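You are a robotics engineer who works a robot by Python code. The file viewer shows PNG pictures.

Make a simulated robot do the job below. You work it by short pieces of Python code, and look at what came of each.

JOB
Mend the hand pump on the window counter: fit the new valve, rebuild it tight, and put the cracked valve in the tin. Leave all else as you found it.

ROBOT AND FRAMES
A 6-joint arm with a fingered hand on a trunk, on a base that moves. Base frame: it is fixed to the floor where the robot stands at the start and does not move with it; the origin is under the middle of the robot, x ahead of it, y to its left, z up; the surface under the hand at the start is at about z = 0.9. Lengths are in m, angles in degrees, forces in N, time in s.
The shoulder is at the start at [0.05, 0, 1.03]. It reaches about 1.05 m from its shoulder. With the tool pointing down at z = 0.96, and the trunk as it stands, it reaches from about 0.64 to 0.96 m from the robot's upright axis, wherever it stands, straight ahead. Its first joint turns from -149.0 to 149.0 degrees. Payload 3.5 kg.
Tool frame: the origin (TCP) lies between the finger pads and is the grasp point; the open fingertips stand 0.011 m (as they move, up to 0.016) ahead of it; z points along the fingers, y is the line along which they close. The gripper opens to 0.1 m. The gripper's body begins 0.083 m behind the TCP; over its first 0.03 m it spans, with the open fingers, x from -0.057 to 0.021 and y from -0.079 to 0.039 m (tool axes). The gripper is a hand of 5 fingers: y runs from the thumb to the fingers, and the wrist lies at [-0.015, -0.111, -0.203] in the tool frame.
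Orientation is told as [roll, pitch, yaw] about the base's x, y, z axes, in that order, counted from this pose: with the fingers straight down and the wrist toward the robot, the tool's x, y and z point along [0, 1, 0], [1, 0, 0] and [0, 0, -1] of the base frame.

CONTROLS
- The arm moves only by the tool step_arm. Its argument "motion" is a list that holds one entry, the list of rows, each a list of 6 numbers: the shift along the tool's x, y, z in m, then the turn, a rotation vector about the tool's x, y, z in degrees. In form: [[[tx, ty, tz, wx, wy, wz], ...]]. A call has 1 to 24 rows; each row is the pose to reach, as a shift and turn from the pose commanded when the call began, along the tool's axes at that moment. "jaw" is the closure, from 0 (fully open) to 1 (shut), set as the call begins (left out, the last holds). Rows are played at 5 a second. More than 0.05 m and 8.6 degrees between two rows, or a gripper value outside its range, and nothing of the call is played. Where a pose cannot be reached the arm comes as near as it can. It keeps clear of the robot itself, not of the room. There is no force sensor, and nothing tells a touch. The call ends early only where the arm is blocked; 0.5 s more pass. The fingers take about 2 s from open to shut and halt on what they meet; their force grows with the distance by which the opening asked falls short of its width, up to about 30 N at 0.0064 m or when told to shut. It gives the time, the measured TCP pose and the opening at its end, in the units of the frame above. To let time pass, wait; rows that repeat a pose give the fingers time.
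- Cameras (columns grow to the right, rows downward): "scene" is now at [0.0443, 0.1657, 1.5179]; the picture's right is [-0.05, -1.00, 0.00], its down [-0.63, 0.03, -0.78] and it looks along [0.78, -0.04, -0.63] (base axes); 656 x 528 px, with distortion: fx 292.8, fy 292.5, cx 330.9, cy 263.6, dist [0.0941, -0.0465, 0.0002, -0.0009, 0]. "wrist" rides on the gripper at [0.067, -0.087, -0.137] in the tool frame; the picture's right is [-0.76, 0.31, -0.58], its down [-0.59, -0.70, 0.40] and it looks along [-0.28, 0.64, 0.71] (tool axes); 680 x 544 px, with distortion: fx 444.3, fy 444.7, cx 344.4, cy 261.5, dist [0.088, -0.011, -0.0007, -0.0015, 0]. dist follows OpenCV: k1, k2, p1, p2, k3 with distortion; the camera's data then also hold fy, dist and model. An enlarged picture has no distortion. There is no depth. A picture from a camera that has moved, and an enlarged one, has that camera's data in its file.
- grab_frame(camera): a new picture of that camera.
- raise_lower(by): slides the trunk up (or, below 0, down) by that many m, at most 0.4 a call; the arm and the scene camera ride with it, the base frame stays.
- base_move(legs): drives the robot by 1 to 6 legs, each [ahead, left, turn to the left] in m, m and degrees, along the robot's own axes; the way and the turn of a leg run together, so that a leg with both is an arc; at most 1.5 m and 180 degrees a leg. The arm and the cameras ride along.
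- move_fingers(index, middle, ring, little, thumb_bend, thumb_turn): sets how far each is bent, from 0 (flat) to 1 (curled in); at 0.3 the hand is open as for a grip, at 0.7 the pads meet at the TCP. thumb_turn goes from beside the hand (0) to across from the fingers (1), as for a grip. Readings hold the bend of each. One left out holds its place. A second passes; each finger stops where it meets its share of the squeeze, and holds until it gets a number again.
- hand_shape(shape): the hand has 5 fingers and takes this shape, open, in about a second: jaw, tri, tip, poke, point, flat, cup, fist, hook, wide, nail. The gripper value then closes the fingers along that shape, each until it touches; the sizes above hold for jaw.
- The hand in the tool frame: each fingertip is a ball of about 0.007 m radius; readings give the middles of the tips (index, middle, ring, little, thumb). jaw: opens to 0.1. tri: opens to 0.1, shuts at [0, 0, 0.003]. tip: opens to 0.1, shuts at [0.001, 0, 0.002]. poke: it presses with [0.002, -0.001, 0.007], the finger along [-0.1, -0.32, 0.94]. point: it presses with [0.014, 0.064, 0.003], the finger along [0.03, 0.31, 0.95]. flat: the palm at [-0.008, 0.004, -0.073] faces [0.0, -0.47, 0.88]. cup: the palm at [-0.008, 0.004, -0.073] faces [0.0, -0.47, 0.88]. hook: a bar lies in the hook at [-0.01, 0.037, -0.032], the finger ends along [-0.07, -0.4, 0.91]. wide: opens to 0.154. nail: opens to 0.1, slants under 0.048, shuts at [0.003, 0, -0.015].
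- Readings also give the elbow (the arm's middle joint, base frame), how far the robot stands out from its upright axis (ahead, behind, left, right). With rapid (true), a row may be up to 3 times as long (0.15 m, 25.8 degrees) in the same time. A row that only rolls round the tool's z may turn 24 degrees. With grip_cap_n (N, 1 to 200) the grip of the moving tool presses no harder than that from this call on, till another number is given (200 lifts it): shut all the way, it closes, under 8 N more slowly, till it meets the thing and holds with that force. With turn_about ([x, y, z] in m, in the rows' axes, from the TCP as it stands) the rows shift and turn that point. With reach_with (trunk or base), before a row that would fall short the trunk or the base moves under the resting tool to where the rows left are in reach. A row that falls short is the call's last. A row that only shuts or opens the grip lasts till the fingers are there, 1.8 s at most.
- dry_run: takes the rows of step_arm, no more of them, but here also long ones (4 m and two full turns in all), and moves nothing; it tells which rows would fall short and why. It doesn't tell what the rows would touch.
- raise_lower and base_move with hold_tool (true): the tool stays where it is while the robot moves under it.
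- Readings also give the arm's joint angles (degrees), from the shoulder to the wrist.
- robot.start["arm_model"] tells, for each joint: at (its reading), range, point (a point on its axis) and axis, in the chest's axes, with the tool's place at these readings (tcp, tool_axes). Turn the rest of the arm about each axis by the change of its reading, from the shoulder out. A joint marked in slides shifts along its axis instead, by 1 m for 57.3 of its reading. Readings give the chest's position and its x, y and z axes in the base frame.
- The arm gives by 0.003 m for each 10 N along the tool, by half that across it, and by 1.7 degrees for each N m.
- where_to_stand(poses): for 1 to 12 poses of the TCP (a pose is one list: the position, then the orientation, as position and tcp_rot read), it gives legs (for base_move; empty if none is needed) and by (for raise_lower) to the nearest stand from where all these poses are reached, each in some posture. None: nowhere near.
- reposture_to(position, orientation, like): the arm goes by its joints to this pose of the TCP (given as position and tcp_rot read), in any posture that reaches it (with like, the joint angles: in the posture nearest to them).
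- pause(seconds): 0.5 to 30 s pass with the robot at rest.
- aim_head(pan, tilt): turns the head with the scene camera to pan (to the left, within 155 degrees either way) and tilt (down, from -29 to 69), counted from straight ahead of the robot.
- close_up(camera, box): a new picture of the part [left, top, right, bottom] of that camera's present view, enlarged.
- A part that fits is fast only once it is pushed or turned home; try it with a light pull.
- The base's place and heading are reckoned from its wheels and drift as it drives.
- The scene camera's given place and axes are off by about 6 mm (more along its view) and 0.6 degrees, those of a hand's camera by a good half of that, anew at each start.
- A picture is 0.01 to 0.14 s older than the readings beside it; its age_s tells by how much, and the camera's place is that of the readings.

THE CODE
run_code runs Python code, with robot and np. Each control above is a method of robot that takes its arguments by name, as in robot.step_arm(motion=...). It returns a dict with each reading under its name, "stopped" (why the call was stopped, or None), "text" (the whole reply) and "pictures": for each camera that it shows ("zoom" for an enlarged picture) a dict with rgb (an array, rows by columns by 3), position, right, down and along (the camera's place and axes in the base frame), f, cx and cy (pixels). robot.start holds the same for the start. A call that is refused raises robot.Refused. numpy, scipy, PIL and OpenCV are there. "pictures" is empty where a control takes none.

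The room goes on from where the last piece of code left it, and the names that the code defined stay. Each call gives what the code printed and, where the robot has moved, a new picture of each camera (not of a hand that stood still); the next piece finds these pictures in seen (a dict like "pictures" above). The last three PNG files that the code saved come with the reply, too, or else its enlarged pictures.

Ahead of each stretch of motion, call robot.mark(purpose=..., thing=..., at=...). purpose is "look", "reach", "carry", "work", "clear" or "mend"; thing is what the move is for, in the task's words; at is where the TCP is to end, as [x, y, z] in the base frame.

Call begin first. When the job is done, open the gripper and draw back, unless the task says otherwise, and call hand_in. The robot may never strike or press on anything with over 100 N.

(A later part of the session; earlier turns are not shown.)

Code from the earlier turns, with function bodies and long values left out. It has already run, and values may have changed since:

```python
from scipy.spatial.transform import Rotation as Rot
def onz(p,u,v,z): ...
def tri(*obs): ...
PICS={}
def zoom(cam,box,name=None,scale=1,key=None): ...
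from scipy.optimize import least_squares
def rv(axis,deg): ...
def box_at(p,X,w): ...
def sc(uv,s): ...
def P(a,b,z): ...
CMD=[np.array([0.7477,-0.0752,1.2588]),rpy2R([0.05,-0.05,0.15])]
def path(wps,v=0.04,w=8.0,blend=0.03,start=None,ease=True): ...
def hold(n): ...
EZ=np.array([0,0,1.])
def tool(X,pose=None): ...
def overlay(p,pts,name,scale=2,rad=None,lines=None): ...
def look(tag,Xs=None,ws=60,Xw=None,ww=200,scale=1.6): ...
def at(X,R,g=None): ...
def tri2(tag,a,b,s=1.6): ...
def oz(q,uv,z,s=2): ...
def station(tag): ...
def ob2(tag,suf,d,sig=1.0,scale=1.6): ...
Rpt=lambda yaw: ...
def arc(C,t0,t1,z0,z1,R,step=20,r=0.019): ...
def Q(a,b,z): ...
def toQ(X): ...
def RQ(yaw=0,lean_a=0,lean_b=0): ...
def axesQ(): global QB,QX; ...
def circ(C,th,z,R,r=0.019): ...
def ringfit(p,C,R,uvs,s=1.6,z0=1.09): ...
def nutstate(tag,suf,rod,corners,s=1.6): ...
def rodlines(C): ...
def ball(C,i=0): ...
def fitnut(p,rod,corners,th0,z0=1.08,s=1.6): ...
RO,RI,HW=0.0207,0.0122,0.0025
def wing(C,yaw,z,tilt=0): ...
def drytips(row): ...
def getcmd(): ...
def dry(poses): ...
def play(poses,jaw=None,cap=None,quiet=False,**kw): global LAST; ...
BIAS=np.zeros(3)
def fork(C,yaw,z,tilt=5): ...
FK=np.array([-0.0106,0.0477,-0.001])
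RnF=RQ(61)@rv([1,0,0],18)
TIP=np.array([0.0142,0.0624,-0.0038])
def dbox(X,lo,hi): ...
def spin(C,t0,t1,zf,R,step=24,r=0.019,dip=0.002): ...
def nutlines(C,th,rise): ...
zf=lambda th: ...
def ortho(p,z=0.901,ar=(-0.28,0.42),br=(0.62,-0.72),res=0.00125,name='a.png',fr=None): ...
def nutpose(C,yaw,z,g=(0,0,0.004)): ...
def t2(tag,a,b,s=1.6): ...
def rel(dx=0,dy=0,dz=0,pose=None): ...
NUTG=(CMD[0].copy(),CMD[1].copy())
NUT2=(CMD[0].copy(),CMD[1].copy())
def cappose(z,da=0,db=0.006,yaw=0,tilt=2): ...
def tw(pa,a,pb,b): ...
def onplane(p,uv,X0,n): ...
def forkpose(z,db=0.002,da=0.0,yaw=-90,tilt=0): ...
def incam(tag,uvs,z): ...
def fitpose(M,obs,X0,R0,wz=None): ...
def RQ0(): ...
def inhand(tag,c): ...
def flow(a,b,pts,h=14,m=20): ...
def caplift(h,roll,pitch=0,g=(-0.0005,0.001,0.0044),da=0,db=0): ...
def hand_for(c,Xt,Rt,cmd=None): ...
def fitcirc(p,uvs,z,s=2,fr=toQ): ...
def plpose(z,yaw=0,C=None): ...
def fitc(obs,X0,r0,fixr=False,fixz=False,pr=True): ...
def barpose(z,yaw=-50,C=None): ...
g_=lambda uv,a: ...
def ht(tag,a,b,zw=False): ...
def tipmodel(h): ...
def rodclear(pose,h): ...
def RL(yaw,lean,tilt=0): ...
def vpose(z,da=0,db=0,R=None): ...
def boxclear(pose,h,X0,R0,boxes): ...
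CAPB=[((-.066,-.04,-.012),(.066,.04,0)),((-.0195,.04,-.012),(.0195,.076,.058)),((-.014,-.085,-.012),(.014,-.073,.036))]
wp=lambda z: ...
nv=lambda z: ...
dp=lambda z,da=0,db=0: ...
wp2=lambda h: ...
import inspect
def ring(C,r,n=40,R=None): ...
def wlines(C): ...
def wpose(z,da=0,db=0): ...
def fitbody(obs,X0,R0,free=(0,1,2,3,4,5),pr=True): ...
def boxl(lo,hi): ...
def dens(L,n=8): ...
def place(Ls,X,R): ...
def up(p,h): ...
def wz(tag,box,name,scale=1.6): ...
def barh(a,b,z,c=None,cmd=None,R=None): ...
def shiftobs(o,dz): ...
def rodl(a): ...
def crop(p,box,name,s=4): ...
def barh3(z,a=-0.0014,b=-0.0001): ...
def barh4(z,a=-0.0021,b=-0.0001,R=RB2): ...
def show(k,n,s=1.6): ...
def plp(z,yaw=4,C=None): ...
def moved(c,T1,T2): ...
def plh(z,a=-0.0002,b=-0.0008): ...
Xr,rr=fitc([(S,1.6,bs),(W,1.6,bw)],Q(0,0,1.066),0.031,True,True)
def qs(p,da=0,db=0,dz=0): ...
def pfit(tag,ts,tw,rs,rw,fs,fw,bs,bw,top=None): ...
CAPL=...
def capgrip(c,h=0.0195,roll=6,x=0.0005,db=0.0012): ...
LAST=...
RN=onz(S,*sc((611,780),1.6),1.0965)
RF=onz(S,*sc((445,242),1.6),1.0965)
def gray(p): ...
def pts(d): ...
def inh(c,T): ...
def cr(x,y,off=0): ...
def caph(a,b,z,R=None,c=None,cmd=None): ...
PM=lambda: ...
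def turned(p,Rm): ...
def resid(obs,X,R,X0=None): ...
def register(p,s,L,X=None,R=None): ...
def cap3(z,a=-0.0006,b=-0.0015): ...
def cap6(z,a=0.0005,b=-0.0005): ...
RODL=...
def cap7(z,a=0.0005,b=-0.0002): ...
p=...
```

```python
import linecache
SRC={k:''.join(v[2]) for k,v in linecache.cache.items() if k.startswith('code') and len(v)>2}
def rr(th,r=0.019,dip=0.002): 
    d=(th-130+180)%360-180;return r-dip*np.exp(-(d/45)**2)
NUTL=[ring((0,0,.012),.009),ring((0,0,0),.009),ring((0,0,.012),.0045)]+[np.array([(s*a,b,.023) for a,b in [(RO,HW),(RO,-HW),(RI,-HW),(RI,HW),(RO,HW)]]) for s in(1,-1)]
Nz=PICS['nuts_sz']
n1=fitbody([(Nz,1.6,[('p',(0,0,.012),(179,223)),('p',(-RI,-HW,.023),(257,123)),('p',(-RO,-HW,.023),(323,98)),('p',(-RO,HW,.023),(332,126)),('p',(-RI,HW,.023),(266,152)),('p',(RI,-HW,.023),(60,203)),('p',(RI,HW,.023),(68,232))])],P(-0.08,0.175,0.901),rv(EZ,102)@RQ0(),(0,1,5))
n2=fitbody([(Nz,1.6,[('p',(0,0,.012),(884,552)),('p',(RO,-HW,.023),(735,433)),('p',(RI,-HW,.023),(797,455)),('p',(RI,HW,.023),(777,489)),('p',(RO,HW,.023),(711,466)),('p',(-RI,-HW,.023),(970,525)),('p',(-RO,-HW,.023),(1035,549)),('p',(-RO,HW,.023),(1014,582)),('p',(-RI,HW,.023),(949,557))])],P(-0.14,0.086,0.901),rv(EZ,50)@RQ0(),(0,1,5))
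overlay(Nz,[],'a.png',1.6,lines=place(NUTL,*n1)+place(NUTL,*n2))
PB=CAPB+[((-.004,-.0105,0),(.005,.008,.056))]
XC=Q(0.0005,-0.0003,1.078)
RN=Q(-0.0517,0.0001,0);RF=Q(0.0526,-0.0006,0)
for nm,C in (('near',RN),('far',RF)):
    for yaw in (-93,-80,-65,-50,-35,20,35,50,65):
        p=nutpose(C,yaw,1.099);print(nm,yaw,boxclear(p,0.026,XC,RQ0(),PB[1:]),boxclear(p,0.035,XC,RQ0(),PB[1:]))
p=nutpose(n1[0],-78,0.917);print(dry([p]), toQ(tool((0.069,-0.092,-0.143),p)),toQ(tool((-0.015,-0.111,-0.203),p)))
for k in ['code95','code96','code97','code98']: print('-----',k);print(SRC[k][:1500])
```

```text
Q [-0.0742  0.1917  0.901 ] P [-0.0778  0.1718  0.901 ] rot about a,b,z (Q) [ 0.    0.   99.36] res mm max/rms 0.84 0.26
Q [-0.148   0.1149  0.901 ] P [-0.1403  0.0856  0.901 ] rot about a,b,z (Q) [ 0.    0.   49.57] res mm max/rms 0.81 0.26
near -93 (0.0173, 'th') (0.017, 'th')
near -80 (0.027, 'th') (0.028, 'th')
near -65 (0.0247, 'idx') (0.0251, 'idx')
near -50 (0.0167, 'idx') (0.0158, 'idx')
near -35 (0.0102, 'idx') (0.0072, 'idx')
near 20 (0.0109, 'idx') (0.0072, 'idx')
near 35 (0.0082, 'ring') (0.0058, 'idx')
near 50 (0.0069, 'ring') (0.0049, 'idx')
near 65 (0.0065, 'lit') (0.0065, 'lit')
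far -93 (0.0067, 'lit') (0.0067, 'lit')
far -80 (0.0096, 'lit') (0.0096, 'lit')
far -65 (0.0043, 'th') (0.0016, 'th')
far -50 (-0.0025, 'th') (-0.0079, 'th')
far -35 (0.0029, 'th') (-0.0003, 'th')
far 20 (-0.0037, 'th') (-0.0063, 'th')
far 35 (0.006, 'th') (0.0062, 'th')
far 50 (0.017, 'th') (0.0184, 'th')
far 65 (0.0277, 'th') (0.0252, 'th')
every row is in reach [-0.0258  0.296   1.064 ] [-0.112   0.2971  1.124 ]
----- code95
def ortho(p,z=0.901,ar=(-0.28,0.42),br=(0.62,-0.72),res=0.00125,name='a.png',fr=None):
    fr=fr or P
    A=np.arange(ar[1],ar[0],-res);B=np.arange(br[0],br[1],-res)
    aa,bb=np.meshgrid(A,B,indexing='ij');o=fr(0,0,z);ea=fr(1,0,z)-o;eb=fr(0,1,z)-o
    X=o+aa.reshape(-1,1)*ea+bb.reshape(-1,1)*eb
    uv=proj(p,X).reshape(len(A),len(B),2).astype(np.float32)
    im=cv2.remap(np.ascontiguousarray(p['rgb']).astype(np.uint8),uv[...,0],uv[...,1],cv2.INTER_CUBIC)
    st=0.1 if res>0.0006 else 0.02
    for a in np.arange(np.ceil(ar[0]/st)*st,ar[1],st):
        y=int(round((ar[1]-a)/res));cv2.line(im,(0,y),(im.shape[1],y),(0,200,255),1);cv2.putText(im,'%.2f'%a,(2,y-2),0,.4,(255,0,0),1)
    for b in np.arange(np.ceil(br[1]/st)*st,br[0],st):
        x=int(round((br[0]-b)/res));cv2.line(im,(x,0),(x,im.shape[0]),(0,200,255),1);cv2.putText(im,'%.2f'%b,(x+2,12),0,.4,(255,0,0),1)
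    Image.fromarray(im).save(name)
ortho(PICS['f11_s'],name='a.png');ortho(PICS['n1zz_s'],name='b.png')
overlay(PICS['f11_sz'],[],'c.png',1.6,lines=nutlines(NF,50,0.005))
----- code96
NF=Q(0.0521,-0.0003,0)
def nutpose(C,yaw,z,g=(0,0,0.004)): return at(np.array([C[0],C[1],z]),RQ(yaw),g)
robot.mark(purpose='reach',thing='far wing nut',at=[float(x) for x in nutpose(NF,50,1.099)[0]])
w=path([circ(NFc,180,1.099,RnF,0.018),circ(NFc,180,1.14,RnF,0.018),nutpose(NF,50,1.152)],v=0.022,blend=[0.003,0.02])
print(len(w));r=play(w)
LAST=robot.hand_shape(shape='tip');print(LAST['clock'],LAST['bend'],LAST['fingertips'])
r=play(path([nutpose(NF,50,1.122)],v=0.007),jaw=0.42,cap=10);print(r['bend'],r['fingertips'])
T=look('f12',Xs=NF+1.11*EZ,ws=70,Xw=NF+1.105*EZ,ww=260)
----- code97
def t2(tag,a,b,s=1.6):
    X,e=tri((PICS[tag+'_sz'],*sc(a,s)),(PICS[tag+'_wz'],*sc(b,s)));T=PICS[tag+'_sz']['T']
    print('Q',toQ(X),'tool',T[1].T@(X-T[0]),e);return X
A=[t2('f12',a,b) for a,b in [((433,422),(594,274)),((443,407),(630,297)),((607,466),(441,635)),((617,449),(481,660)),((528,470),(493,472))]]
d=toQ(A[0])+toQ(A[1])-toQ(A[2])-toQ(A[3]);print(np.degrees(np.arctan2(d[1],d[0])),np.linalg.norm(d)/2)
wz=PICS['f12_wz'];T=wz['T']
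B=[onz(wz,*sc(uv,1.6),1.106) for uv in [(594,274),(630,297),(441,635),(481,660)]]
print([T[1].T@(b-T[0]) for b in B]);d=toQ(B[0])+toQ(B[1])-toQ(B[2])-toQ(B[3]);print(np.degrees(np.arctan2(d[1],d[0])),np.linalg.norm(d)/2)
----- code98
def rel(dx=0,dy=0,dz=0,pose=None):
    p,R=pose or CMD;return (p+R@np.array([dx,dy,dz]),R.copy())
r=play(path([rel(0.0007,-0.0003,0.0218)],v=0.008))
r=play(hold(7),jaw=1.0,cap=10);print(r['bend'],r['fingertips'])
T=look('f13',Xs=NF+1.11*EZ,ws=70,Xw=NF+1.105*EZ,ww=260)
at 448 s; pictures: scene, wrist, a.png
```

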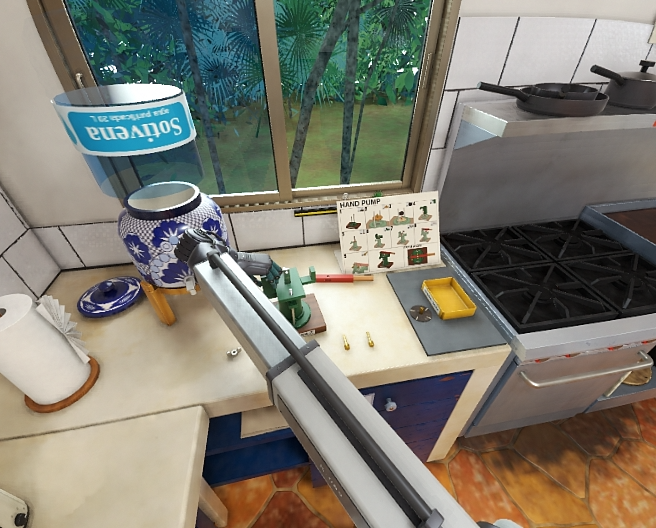

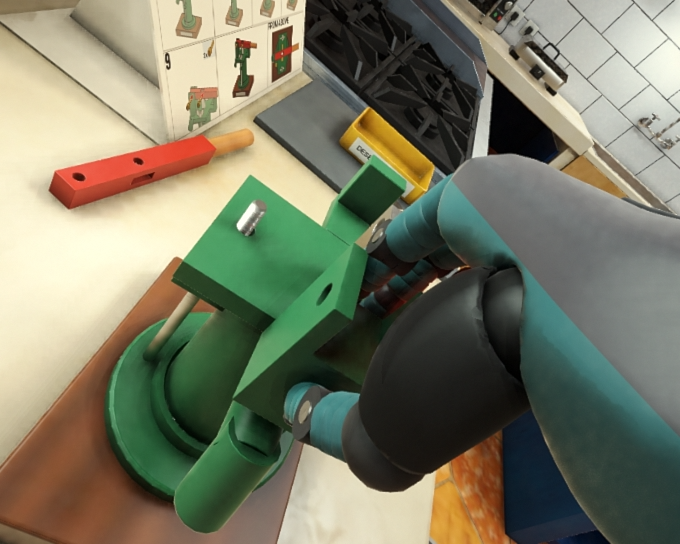

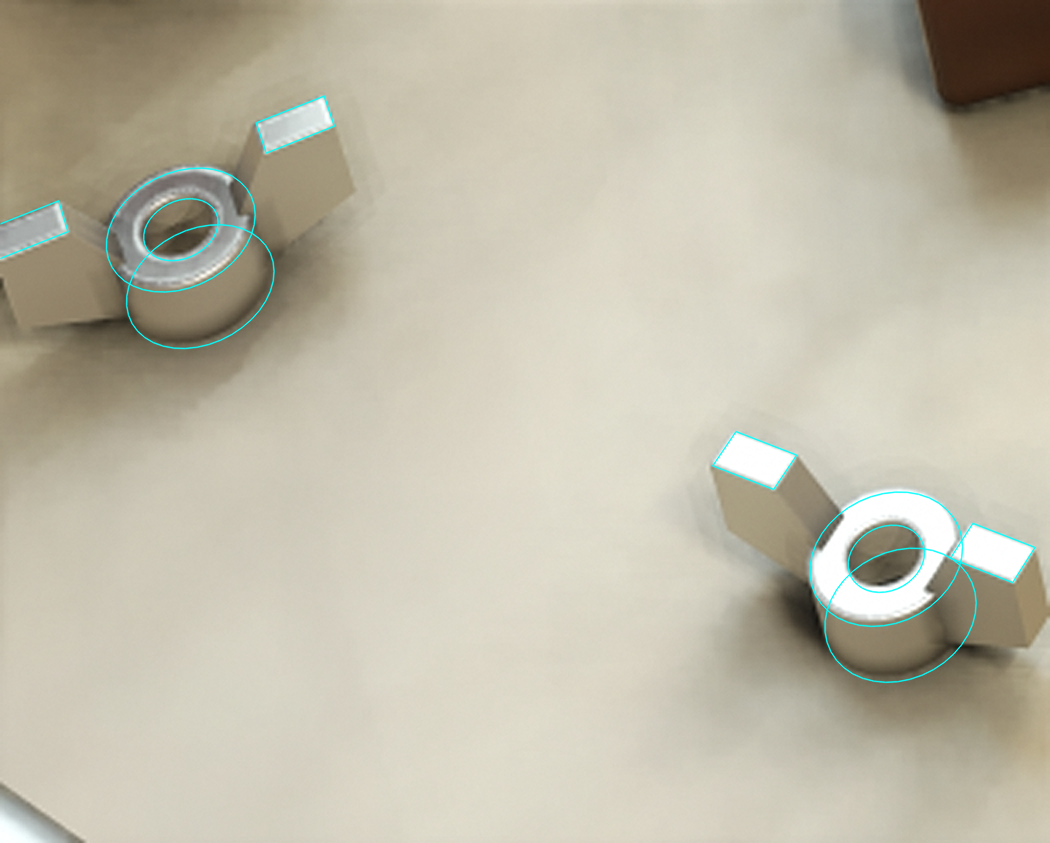

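```python
s=PICS['pp14_s']
q=zoom('scene',box_at(PICS['ca9_s'],Q(0.05,0.3,1.03),30),None);
show('pp0_w','a.png');show('ba0_w','b.png')
for nm,o in (('spout',[(PICS['pp0_w'],228,155),(PICS['pp1_w'],270,105),(PICS['ba0_w'],287,60)]),('handle',[(PICS['pp0_w'],230,128),(PICS['pp1_w'],288,55),(PICS['ba0_w'],367,44)])):
    X,e=tri(*o);print(nm,toQ(X),e)
```

```text
spout [0.0562 0.269  1.0619] [0.001, 0.0003, 0.0008]
handle [0.025  0.2683 1.1052] [0.0009, 0.0011, 0.0003]
at 448 s; pictures: a.png, b.png
```

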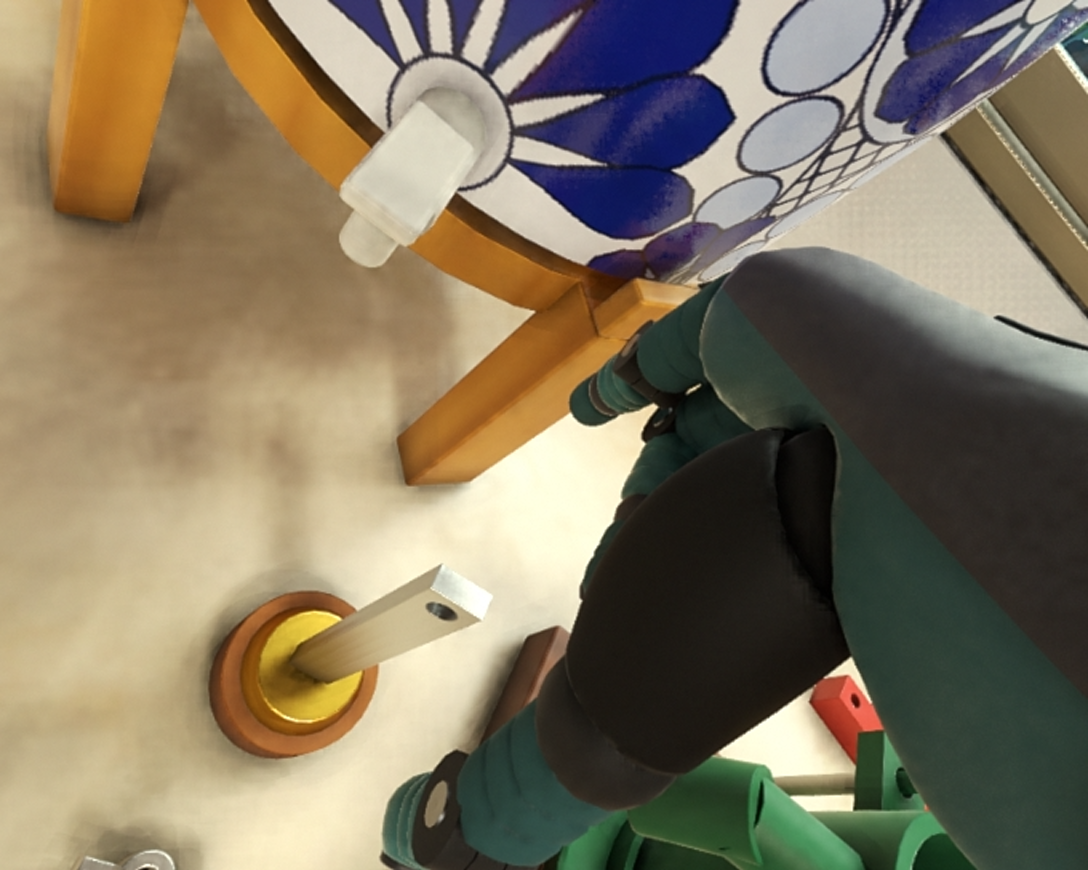

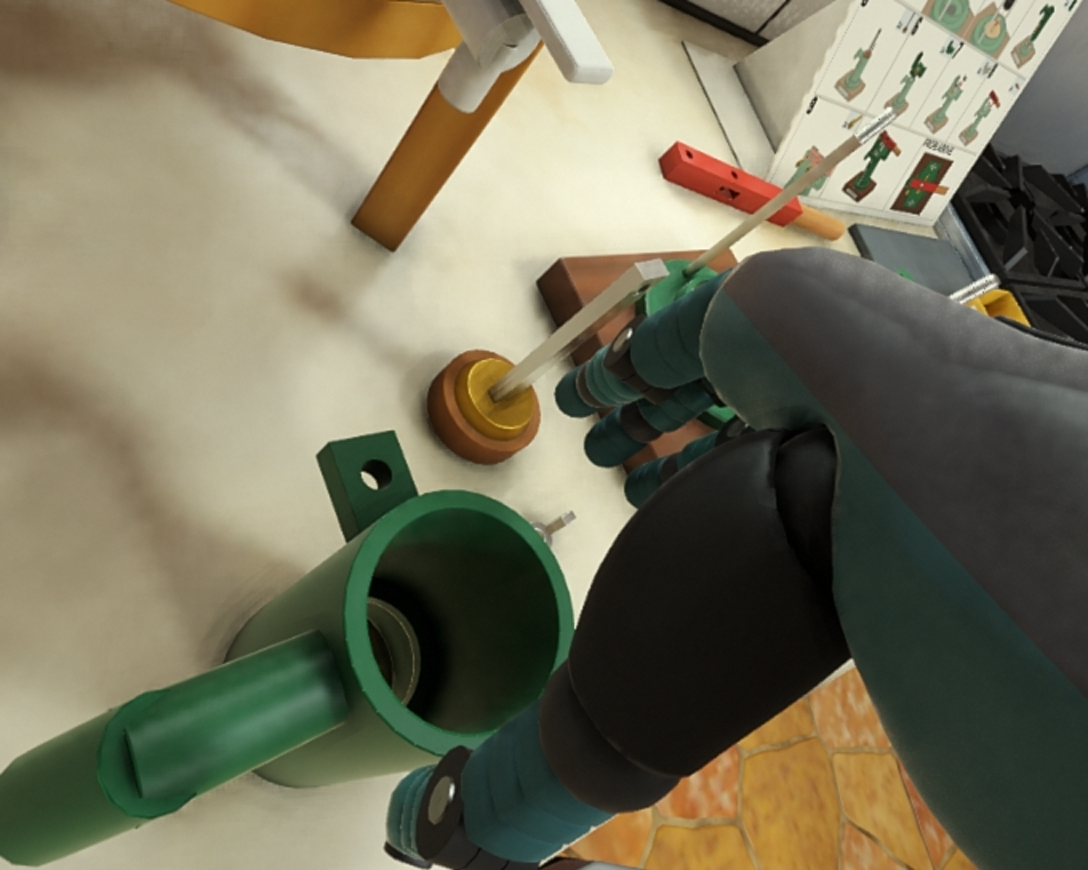

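```python
robot.mark(purpose='clear',thing='cap',at=[float(x) for x in up(CMD,0.055)[0]])
p0=up(CMD,0.0015)
play([p0]*5,jaw=0.50)
print(np.array(LAST['fingertips']))
if LAST['finger_gap']>0.042:
    N1=nutpose(n1[0],-80.6,0.917)
    robot.mark(purpose='reach',thing='wing nut',at=[float(x) for x in N1[0]])
    pp=path([qs(p0,0,0.002,0.058),nutpose(Q(-0.09,0.14,0),-82,1.13),nutpose(Q(-0.085,0.19,0),-80.6,1.02),up(N1,0.04)],v=0.032,w=6,blend=[0.015,0.04,0.04])
    for p in pp: print(toQ(p[0]).round(3),toQ(tool((0.069,-0.092,-0.143),p)).round(3))
    play(pp)
    LAST=robot.hand_shape(shape='tip')
    look('u0',Q(0,0,1.1),50,n1[0]+0.015*EZ,200)
```

```text
t 450.4 pump [0.0129 0.0494 1.1014] rpy [3.7, -11.7, -76.5] err mm(pump axes) [-0.4 -0.  -0.2] rot err [ 0.1 -0.1  0.1] gap 0.0526 stopped None
[[ 0.0055  0.0319  0.0042]
 [-0.011   0.0321  0.0039]
 [-0.0274  0.0339  0.0002]
 [-0.0419  0.0336 -0.0131]
 [-0.0003 -0.0332  0.0025]]
[-0.001  0.058  1.118] [0.062 0.177 1.243]
[-0.001  0.06   1.148] [0.062 0.178 1.273]
[-0.02   0.077  1.154] [0.041 0.192 1.283]
[-0.042  0.096  1.148] [0.017 0.207 1.282]
[-0.063  0.116  1.142] [-0.006  0.223  1.28 ]
[-0.081  0.136  1.129] [-0.025  0.239  1.27 ]
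[-0.088  0.153  1.105] [-0.033  0.254  1.248]
[-0.087  0.166  1.078] [-0.033  0.267  1.221]
[-0.086  0.178  1.05 ] [-0.032  0.28   1.193]
[-0.084  0.187  1.022] [-0.03   0.289  1.165]
[-0.08   0.191  0.992] [-0.026  0.293  1.135]
[-0.076  0.191  0.971] [-0.023  0.293  1.114]
[-0.074  0.192  0.961] [-0.021  0.294  1.104]
t 453.4 pump [-0.0779  0.1714  0.9612] rpy [0.2, -0.1, -65.8] err mm(pump axes) [-0.1 -0.4  0.2] rot err [-0.  -0.2 -0. ] gap 0.0526 stopped None
est-cmd mm [-0.8  0.1  0.2] deg [-0.01 -0.19  0.03] scene cam [0.0728 0.2787 1.6871]
at 454 s; pictures: scene, wrist, a.png, b.png
```

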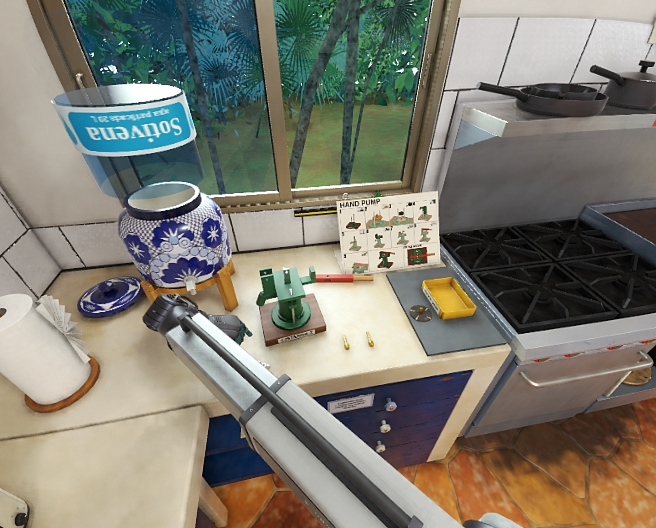

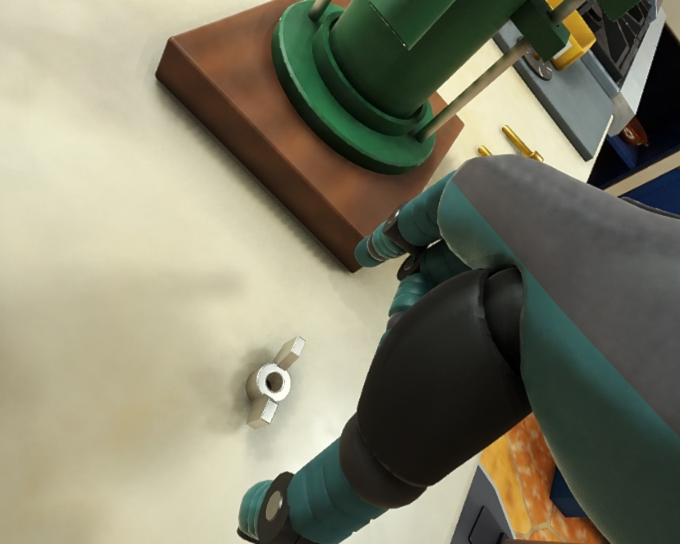

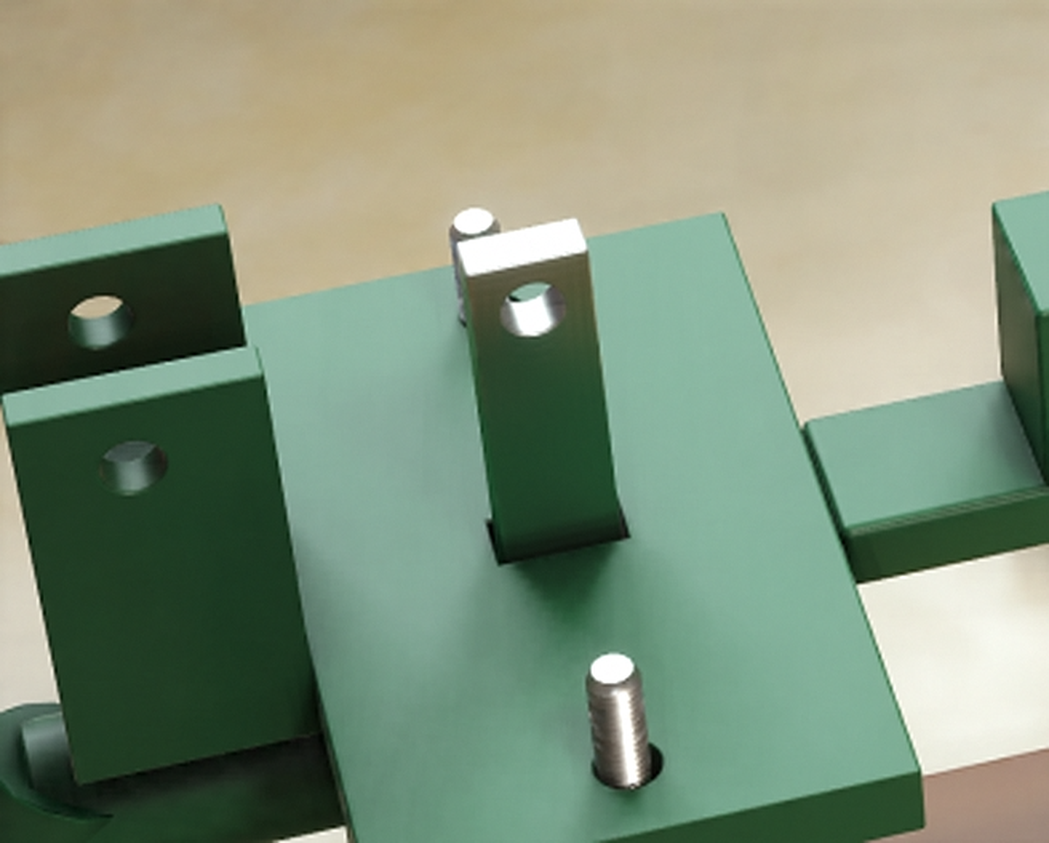

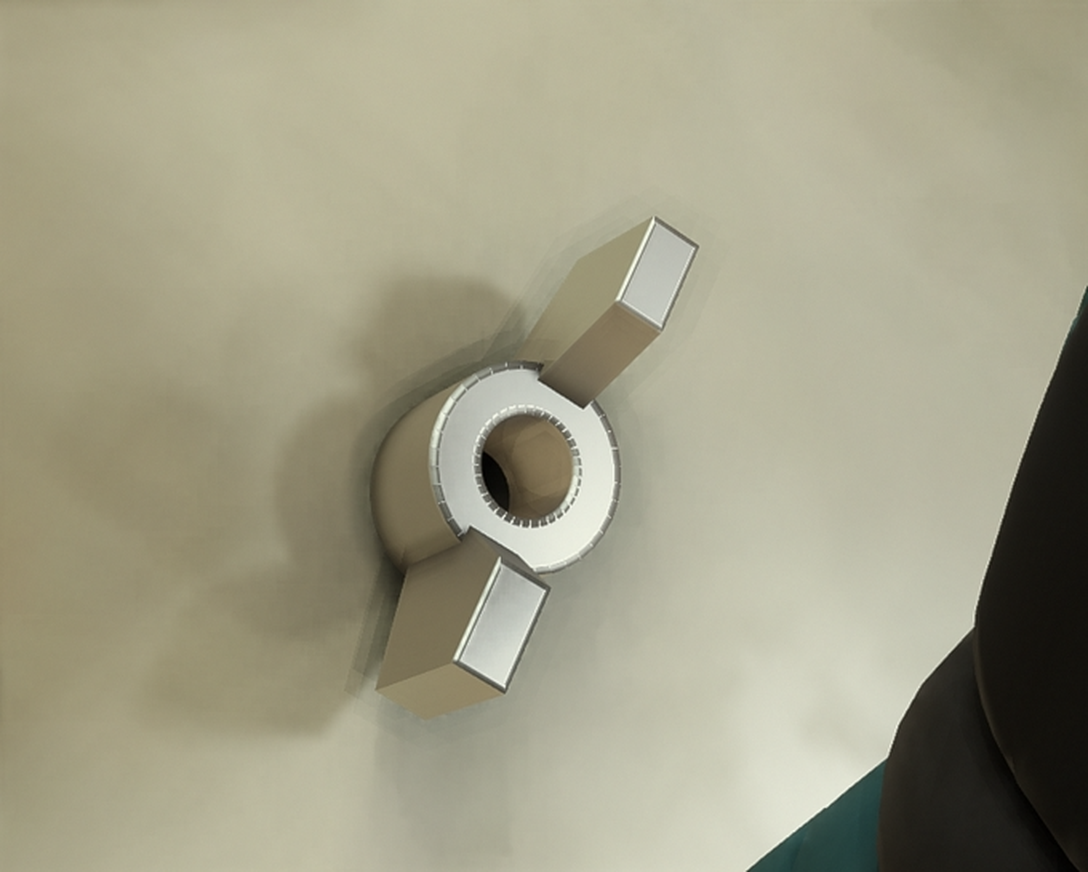

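```python
def nutobs(p,hub,w1,w2):
    """w1: wing toward the index (local -x): outer-left, outer-right, inner-right, inner-left; w2: thumb wing: inner-left, inner-right, outer-right, outer-left"""
    L=[('p',(0,0,.012),hub)] if hub else []
    for X,uv in zip([(-RO,-HW),(-RO,HW),(-RI,HW),(-RI,-HW),(RI,-HW),(RI,HW),(RO,HW),(RO,-HW)],list(w1)+list(w2)):
        if uv: L.append(('p',(*X,.023),uv))
    return (p,1.6,L)
n1w=fitbody([nutobs(PICS['u0_wz'],(527,466),[(654,217),(698,246),(661,329),(616,300)],[(499,557),(550,588),(505,692),(453,660)])],*n1,(0,1,5))
print(toQ(onz(PICS['u0_sz'],*sc((612,668),1.6),1.0965)),toQ(onz(PICS['u0_sz'],*sc((474,221),1.6),1.0965)))
th=np.degrees(Rot.from_matrix(RQ0().T@n1w[1]).as_rotvec()[2])
err=PICS['u0_w']['T'][0]-CMD[0];err[2]=0
N1=nutpose((n1w[0]+n1[0])/2-0.5*err,th-180,0.917,g=(0.0005,0,0.004))
play(path([N1],v=0.011),jaw=0.42,cap=10)
play(hold(7),jaw=1.0,cap=10)
look('u1',None,0,n1[0]+0.015*EZ,200);print(np.array(LAST['fingertips'])[[0,4]],LAST['bend'])
```

```text
Q [-0.0752  0.1931  0.901 ] P [-0.079   0.1731  0.901 ] rot about a,b,z (Q) [ 0.    0.   99.64] res mm max/rms 0.47 0.16
[-0.0519 -0.0008  1.0965] [ 0.0525 -0.0017  1.0965]
t 456.0 pump [-0.0794  0.1728  0.9204] rpy [0.2, -0.1, -65.8] err mm(pump axes) [-1.   0.6 -0.6] rot err [-0.  -0.2 -0.3] gap 0.0585 stopped None
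t 458.8 pump [-0.0795  0.1727  0.9205] rpy [0.2, -0.1, -65.8] err mm(pump axes) [-1.   0.5 -0.5] rot err [-0.  -0.2 -0.3] gap 0.0352 stopped None
est-cmd mm [-1.1  0.4 -0.5] deg [ 0.01 -0.19 -0.23] scene cam [0.0728 0.2787 1.6871]
[[-0.0007  0.021   0.004 ]
 [ 0.0007 -0.0305  0.0032]] [0.57, 1.0, 1.0, 1.0, 0.55, 1.0]
at 459 s; pictures: scene, wrist, b.png
```

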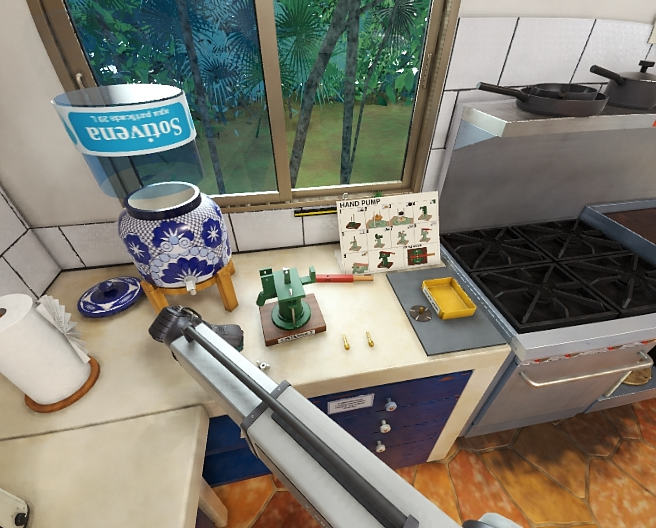

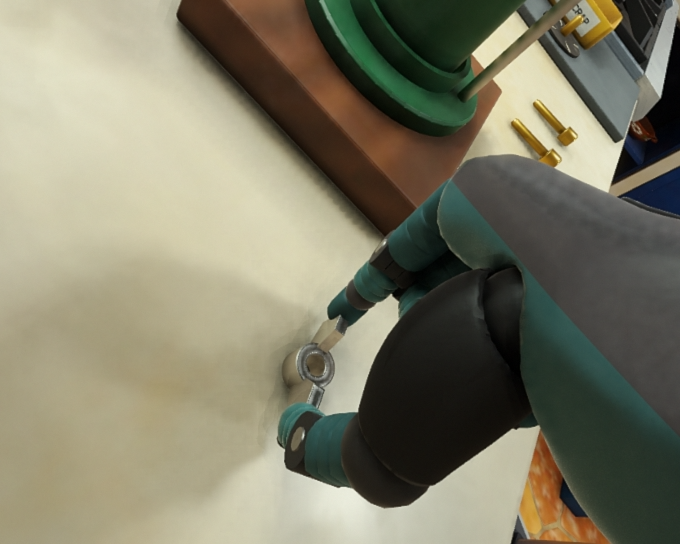

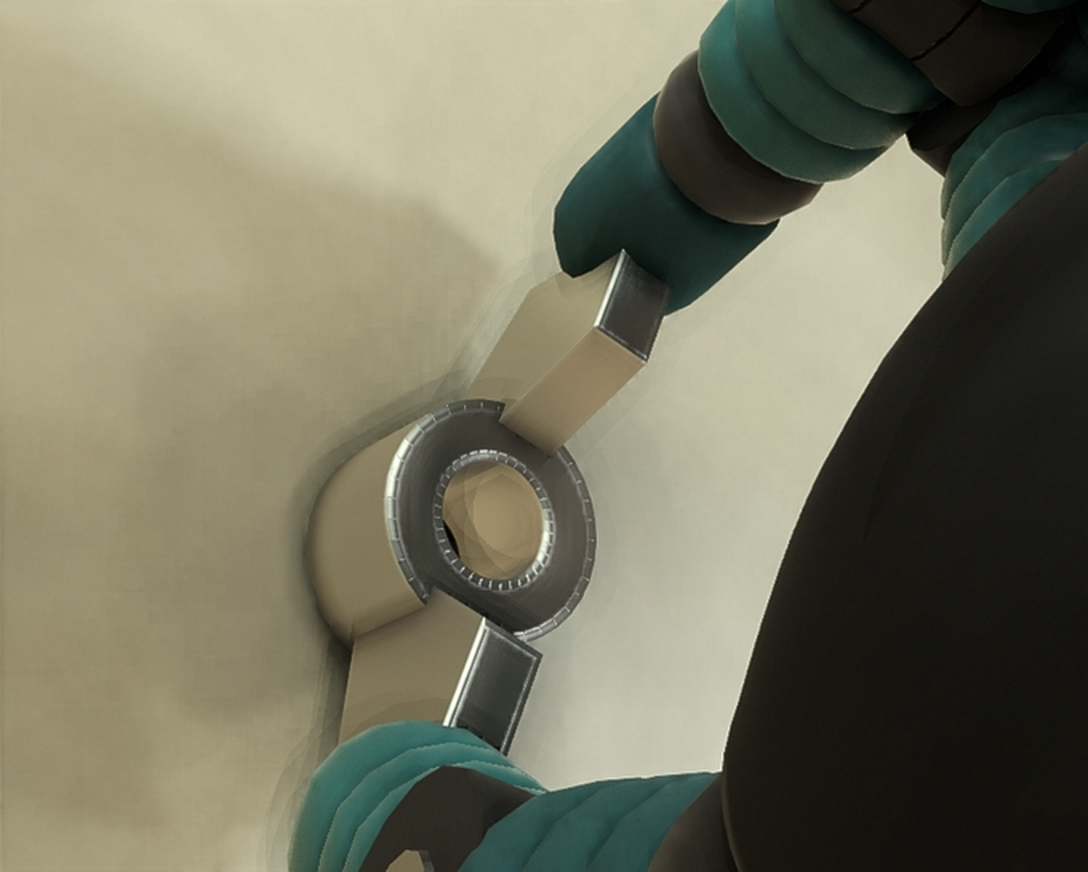

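```python
robot.mark(purpose='carry',thing='wing nut',at=[float(x) for x in nutpose(RN,-60,1.099)[0]])
play(path([qs(CMD,-0.004,0,0.035)],v=0.012))
look('u2',None,0,tool((0,-0.005,0.008)),200);print(np.array(LAST['fingertips'])[[0,4]],LAST['bend'])
```

```text
t 460.3 pump [-0.0823  0.1718  0.9561] rpy [0.2, -0.1, -65.8] err mm(pump axes) [0.1 0.1 0.1] rot err [-0.  -0.2 -0.3] gap 0.0341 stopped None
est-cmd mm [-1.3  0.4  0.2] deg [ 0.   -0.2  -0.23] scene cam [0.0728 0.2788 1.6871]
[[ 0.0006  0.0218  0.0042]
 [ 0.0007 -0.0305  0.0032]] [0.56, 1.0, 1.0, 1.0, 0.55, 1.0]
at 460 s; pictures: scene, wrist, b.png
```

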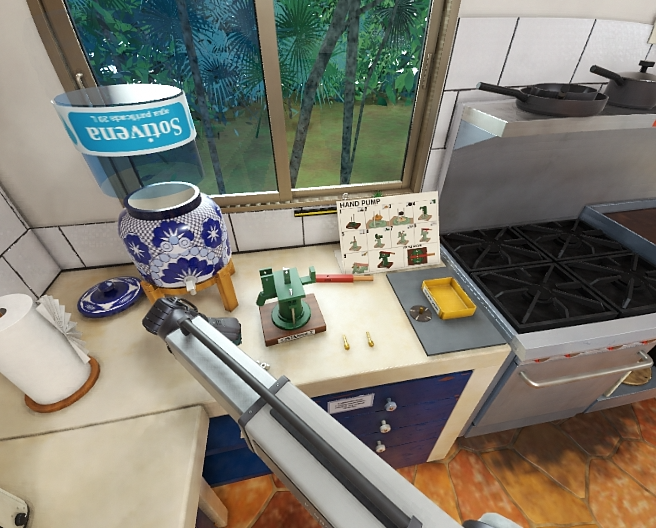

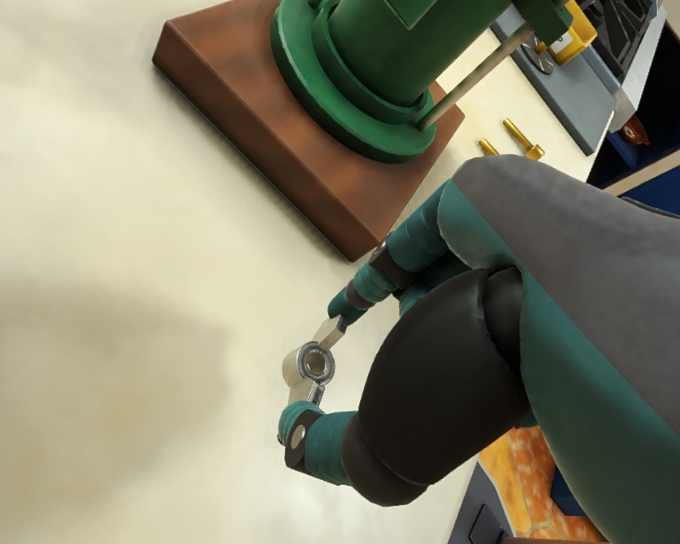

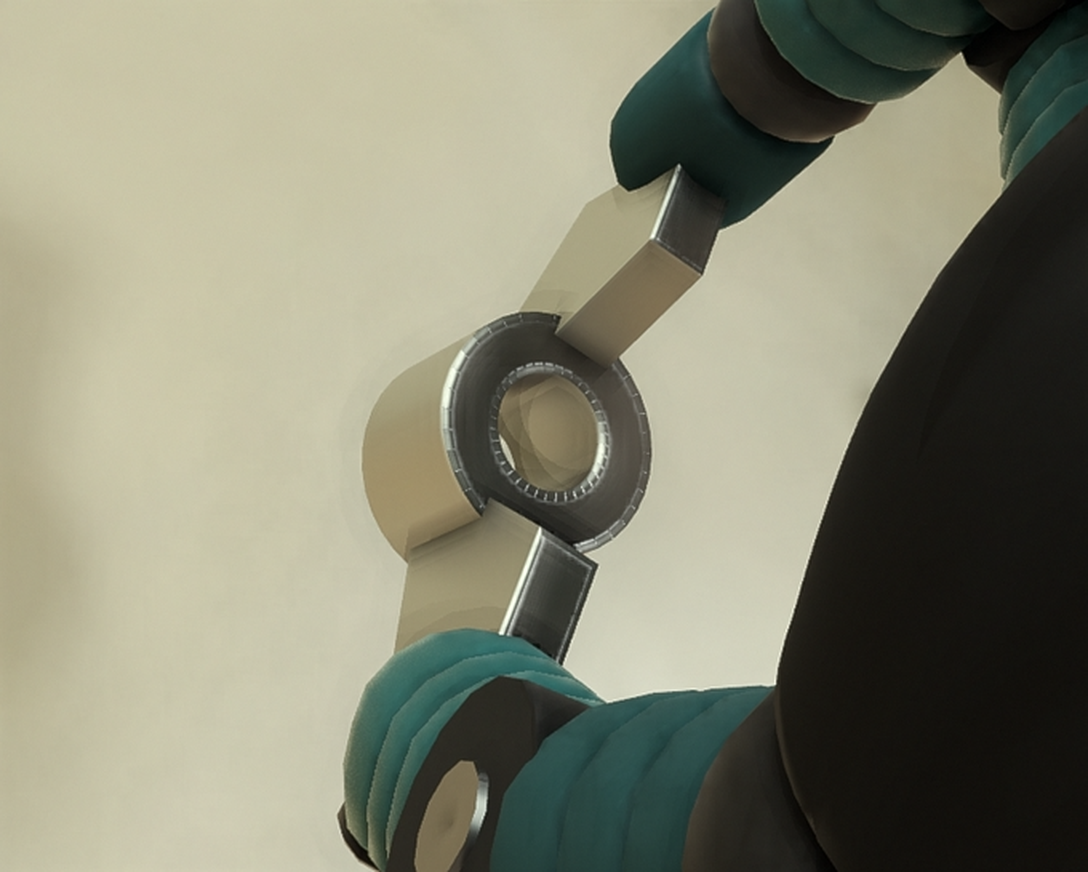

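```python
nu1=fitbody([nutobs(PICS['u1_wz'],(493,520),[(624,250),(670,284),(646,362),(594,326)],[(484,617),(543,655),None,None])],*n1,(0,1,5))
nu=moved(nu1,PICS['u1_w']['T'],PICS['u2_w']['T'])
o=nutobs(PICS['u2_wz'],(549,433),[(679,164),(725,198),(702,275),(649,238)],[(540,526),(599,564),None,None])
fitbody([o],*nu);nu2=fitbody([o],*nu,(0,1,5))
T=PICS['u2_w']['T'];GN=T[1].T@(nu2[0]-T[0]);print(GN)
def nuth(C,yaw,z): return at(np.array([C[0],C[1],z]),RQ(yaw),GN)
RN=Q(-0.0519,-0.0004,0)
pp=path([nuth(Q(-0.10,0.16,0),-75,1.06),nuth(Q(-0.095,0.07,0),-60,1.125),nuth(RN,-48,1.125),nuth(RN,-48,1.113)],v=0.03,w=6,blend=[0.04,0.03,0.008])
for p in pp: print(toQ(p[0]).round(3),boxclear(p,0.028,XC,RQ0(),PB+[((-.018,.04,-.10),(.018,.125,-.015))]))
play(pp)
look('u3',RN+1.105*EZ,40,RN+1.112*EZ,200)
```

```text
Q [-0.075   0.1984  0.901 ] P [-0.0795  0.1784  0.901 ] rot about a,b,z (Q) [ 0.    0.   99.74] res mm max/rms 1.39 0.66
Q [-0.0832  0.1906  0.9262] P [-0.0866  0.1695  0.9262] rot about a,b,z (Q) [  1.13   1.   100.3 ] res mm max/rms 0.6 0.24
Q [-0.0789  0.1978  0.9368] P [-0.0833  0.1772  0.9368] rot about a,b,z (Q) [-0.02  0.   99.56] res mm max/rms 1.47 0.7
[ 0.0018 -0.0048  0.0195]
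[-0.081  0.188  0.971] (0.05, 'idx')
[-0.086  0.18   0.997] (0.0499, 'idx')
[-0.091  0.172  1.024] (0.0531, 'idx')
[-0.095  0.163  1.051] (0.0594, 'idx')
[-0.098  0.15   1.075] (0.0657, 'idx')
[-0.099  0.131  1.096] (0.0592, 'idx')
[-0.097  0.108  1.113] (0.0501, 'idx')
[-0.096  0.085  1.13 ] (0.0481, 'idx')
[-0.089  0.061  1.141] (0.0475, 'idx')
[-0.076  0.036  1.144] (0.0411, 'idx')
[-0.061  0.012  1.144] (0.0326, 'idx')
[-0.051 -0.004  1.142] (0.0242, 'idx')
[-0.05  -0.005  1.132] (0.0227, 'idx')
t 463.2 pump [-0.0272 -0.0211  1.133 ] rpy [-0.2, -0.1, -32.9] err mm(pump axes) [-0.6 -1.3  0.5] rot err [-0.2  0.   0.2] gap 0.0341 stopped None
est-cmd mm [-1.1 -1.   1.1] deg [-0.2   0.01  0.31] scene cam [0.073  0.278  1.6872]
at 463 s; pictures: scene, wrist, a.png, b.png
```

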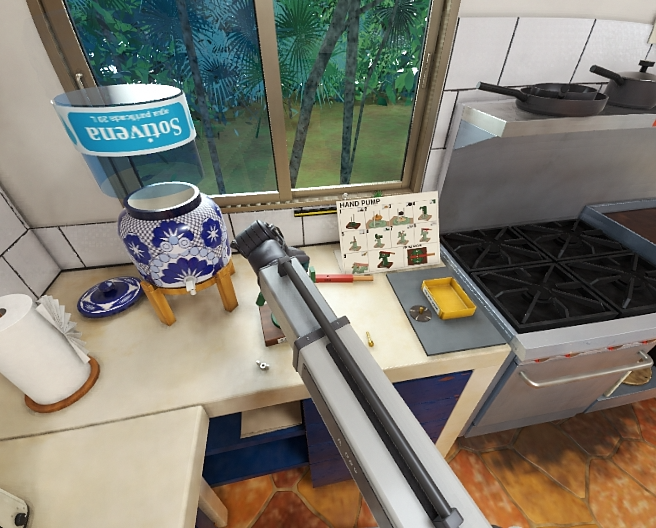

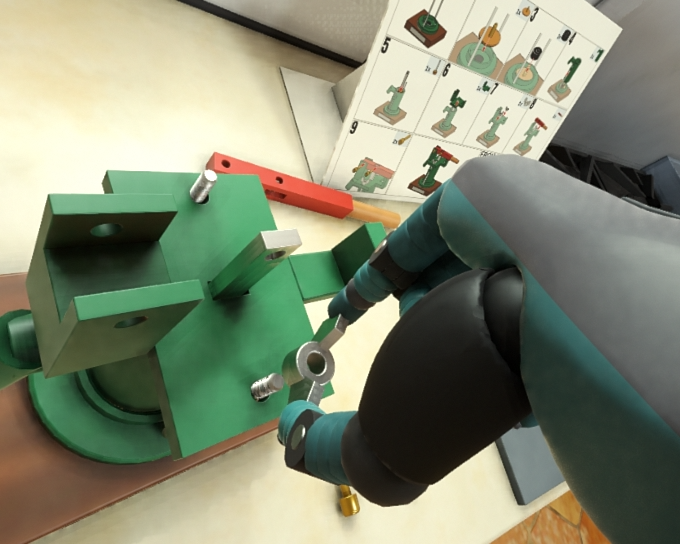

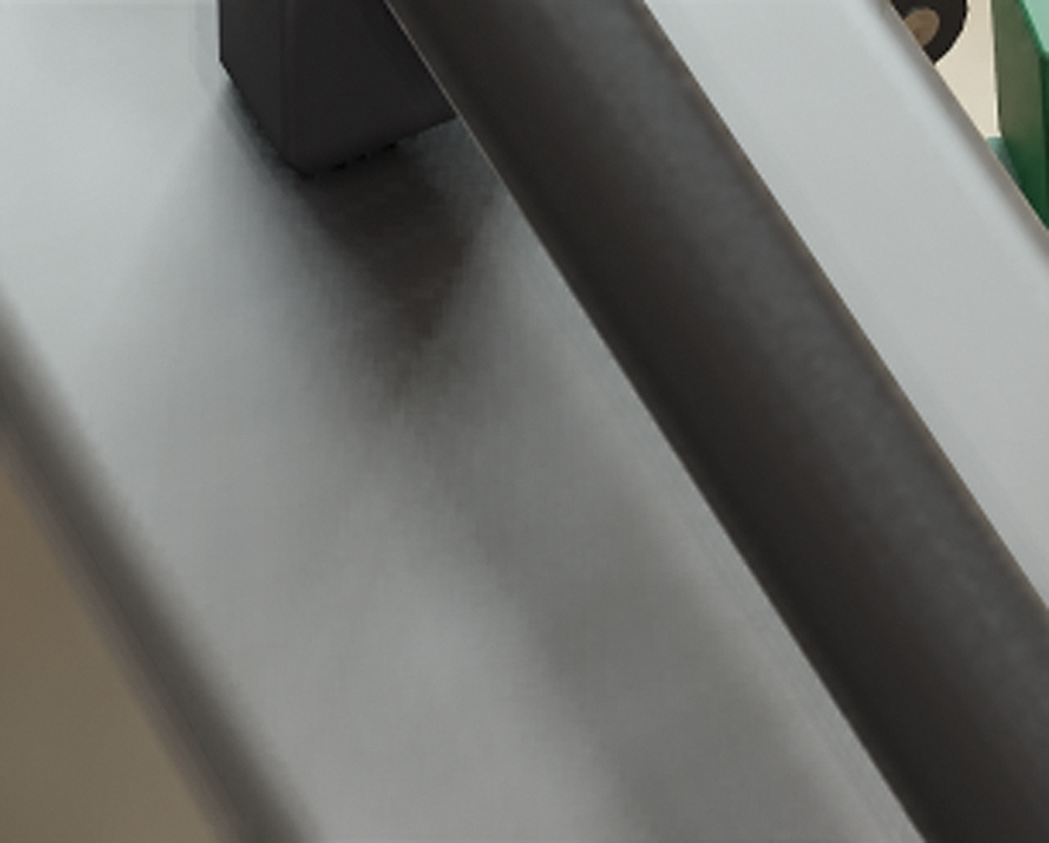

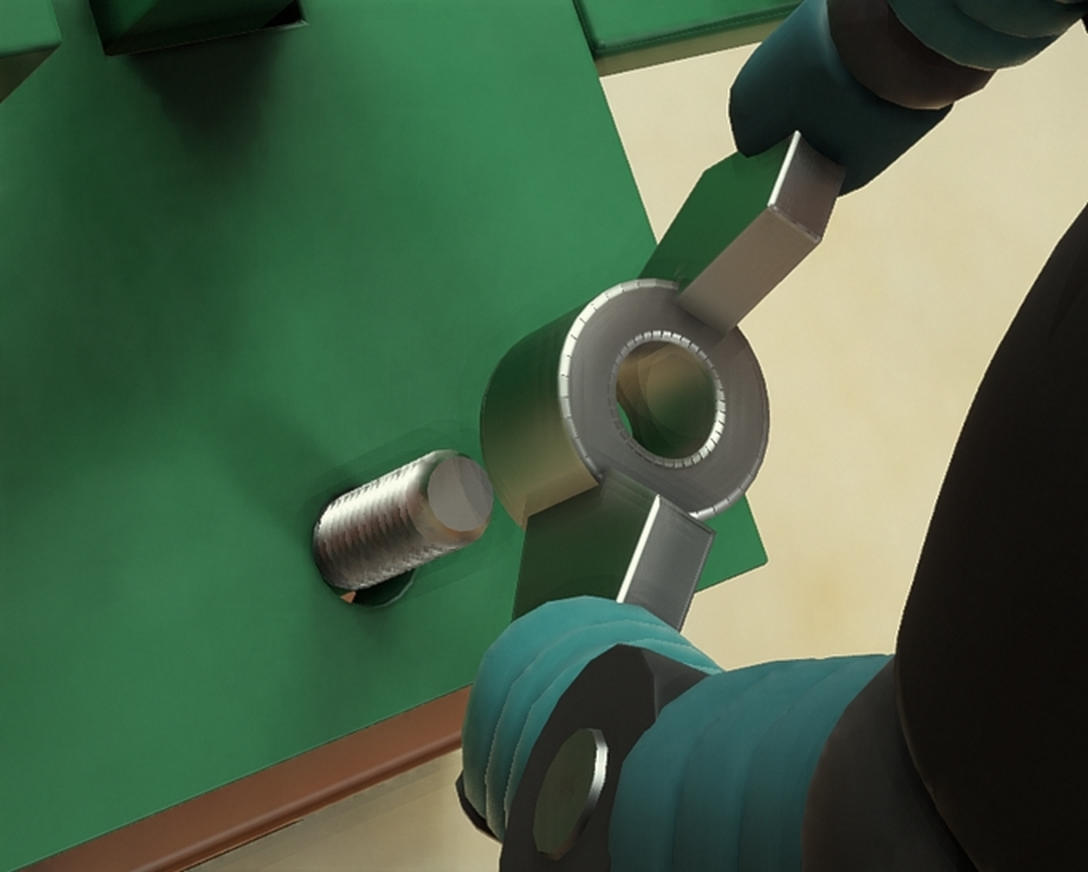

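```python
def nutpts(x,hub,w1,w2):
    ro,ri,hw,hh,hwg=x
    L=[('p',(0,0,hh),hub)] if hub else []
    for X,uv in zip([(-ro,-hw),(-ro,hw),(-ri,hw),(-ri,-hw),(ri,-hw),(ri,hw),(ro,hw),(ro,-hw)],list(w1)+list(w2)):
        if uv: L.append(('p',(*X,hwg),uv))
    return L
D0=((527,466),[(654,217),(698,246),(661,329),(616,300)],[(499,557),(550,588),(505,692),(453,660)])
D1=((493,520),[(624,250),(670,284),(646,362),(594,326)],[(484,617),(543,655),None,None])
DS=((179,223),[(323,98),(332,126),(266,152),(257,123)],[(60,203),(68,232),None,None])
def f(y):
    x=y[:5]/1000;o=[]
    for p,D,k,bot in ((PICS['u0_wz'],D0,5,[(371,490),(385,435),(385,548)]),(PICS['u1_wz'],D1,8,[(306,550),(325,480),(325,615)]),(Nz,DS,11,[(190,341),(140,325),(255,305)])):
        L=nutpts(x,*D)+[('c',(0,0,0.0005),y[14]/1000,bot)]
        o+=list(resid([(p,1.6,L)],n1[0]+np.r_[y[k:k+2]/1000,0],rv(EZ,y[k+2])@n1[1]))
    return np.array(o)
o=least_squares(f,np.r_[20.7,12.2,2.5,12,23,np.zeros(9),8.6]);print(o.x.round(2),np.abs(o.fun).max().round(2));NX=o.x[:5]/1000
nu1=(n1[0]+np.r_[o.x[8:10]/1000,0],rv(EZ,o.x[10])@n1[1]);T=PICS['u1_w']['T'];print('in hand',T[1].T@(nu1[0]-T[0]))
D3=((667,400),[(797,131),(843,165),(820,242),(767,205)],[(658,493),(717,531),None,None])
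nu3=moved(nu1,T,PICS['u3_w']['T']);ob=(PICS['u3_wz'],1.6,nutpts(NX,*D3)+[('c',(0,0,0.0005),o.x[14]/1000,[(480,430),(500,360),(500,497)])])
fitbody([ob],*nu3);nu3=fitbody([ob],*nu3,(0,1,5))
print('rod',toQ(onz(PICS['u3_wz'],*sc((461,493),1.6),1.0965)),'far rod',toQ(onz(PICS['u3_w'],210,175.5,1.0965)))
overlay(PICS['u3_w'],[],'a.png',1.6,lines=place(CAPL,XC,RQ0())+RODL)
```

```text
[20.43 12.08  2.41 11.65 21.31 -1.54  0.29  0.47 -2.75  5.13  0.59  1.07  0.38  0.38  9.19] 0.94
in hand [ 0.001  -0.0045  0.0195]
Q [-0.0531 -0.0043  1.1108] P [-0.0298 -0.0194  1.1108] rot about a,b,z (Q) [  2.87  -1.73 132.02] res mm max/rms 0.48 0.2
Q [-0.053  -0.0025  1.1141] P [-0.0299 -0.0176  1.1141] rot about a,b,z (Q) [  0.09   0.44 132.68] res mm max/rms 1.07 0.46
rod [-0.053  -0.0014  1.0965] far rod [ 0.0503 -0.0018  1.0965]
at 463 s; pictures: a.png
```

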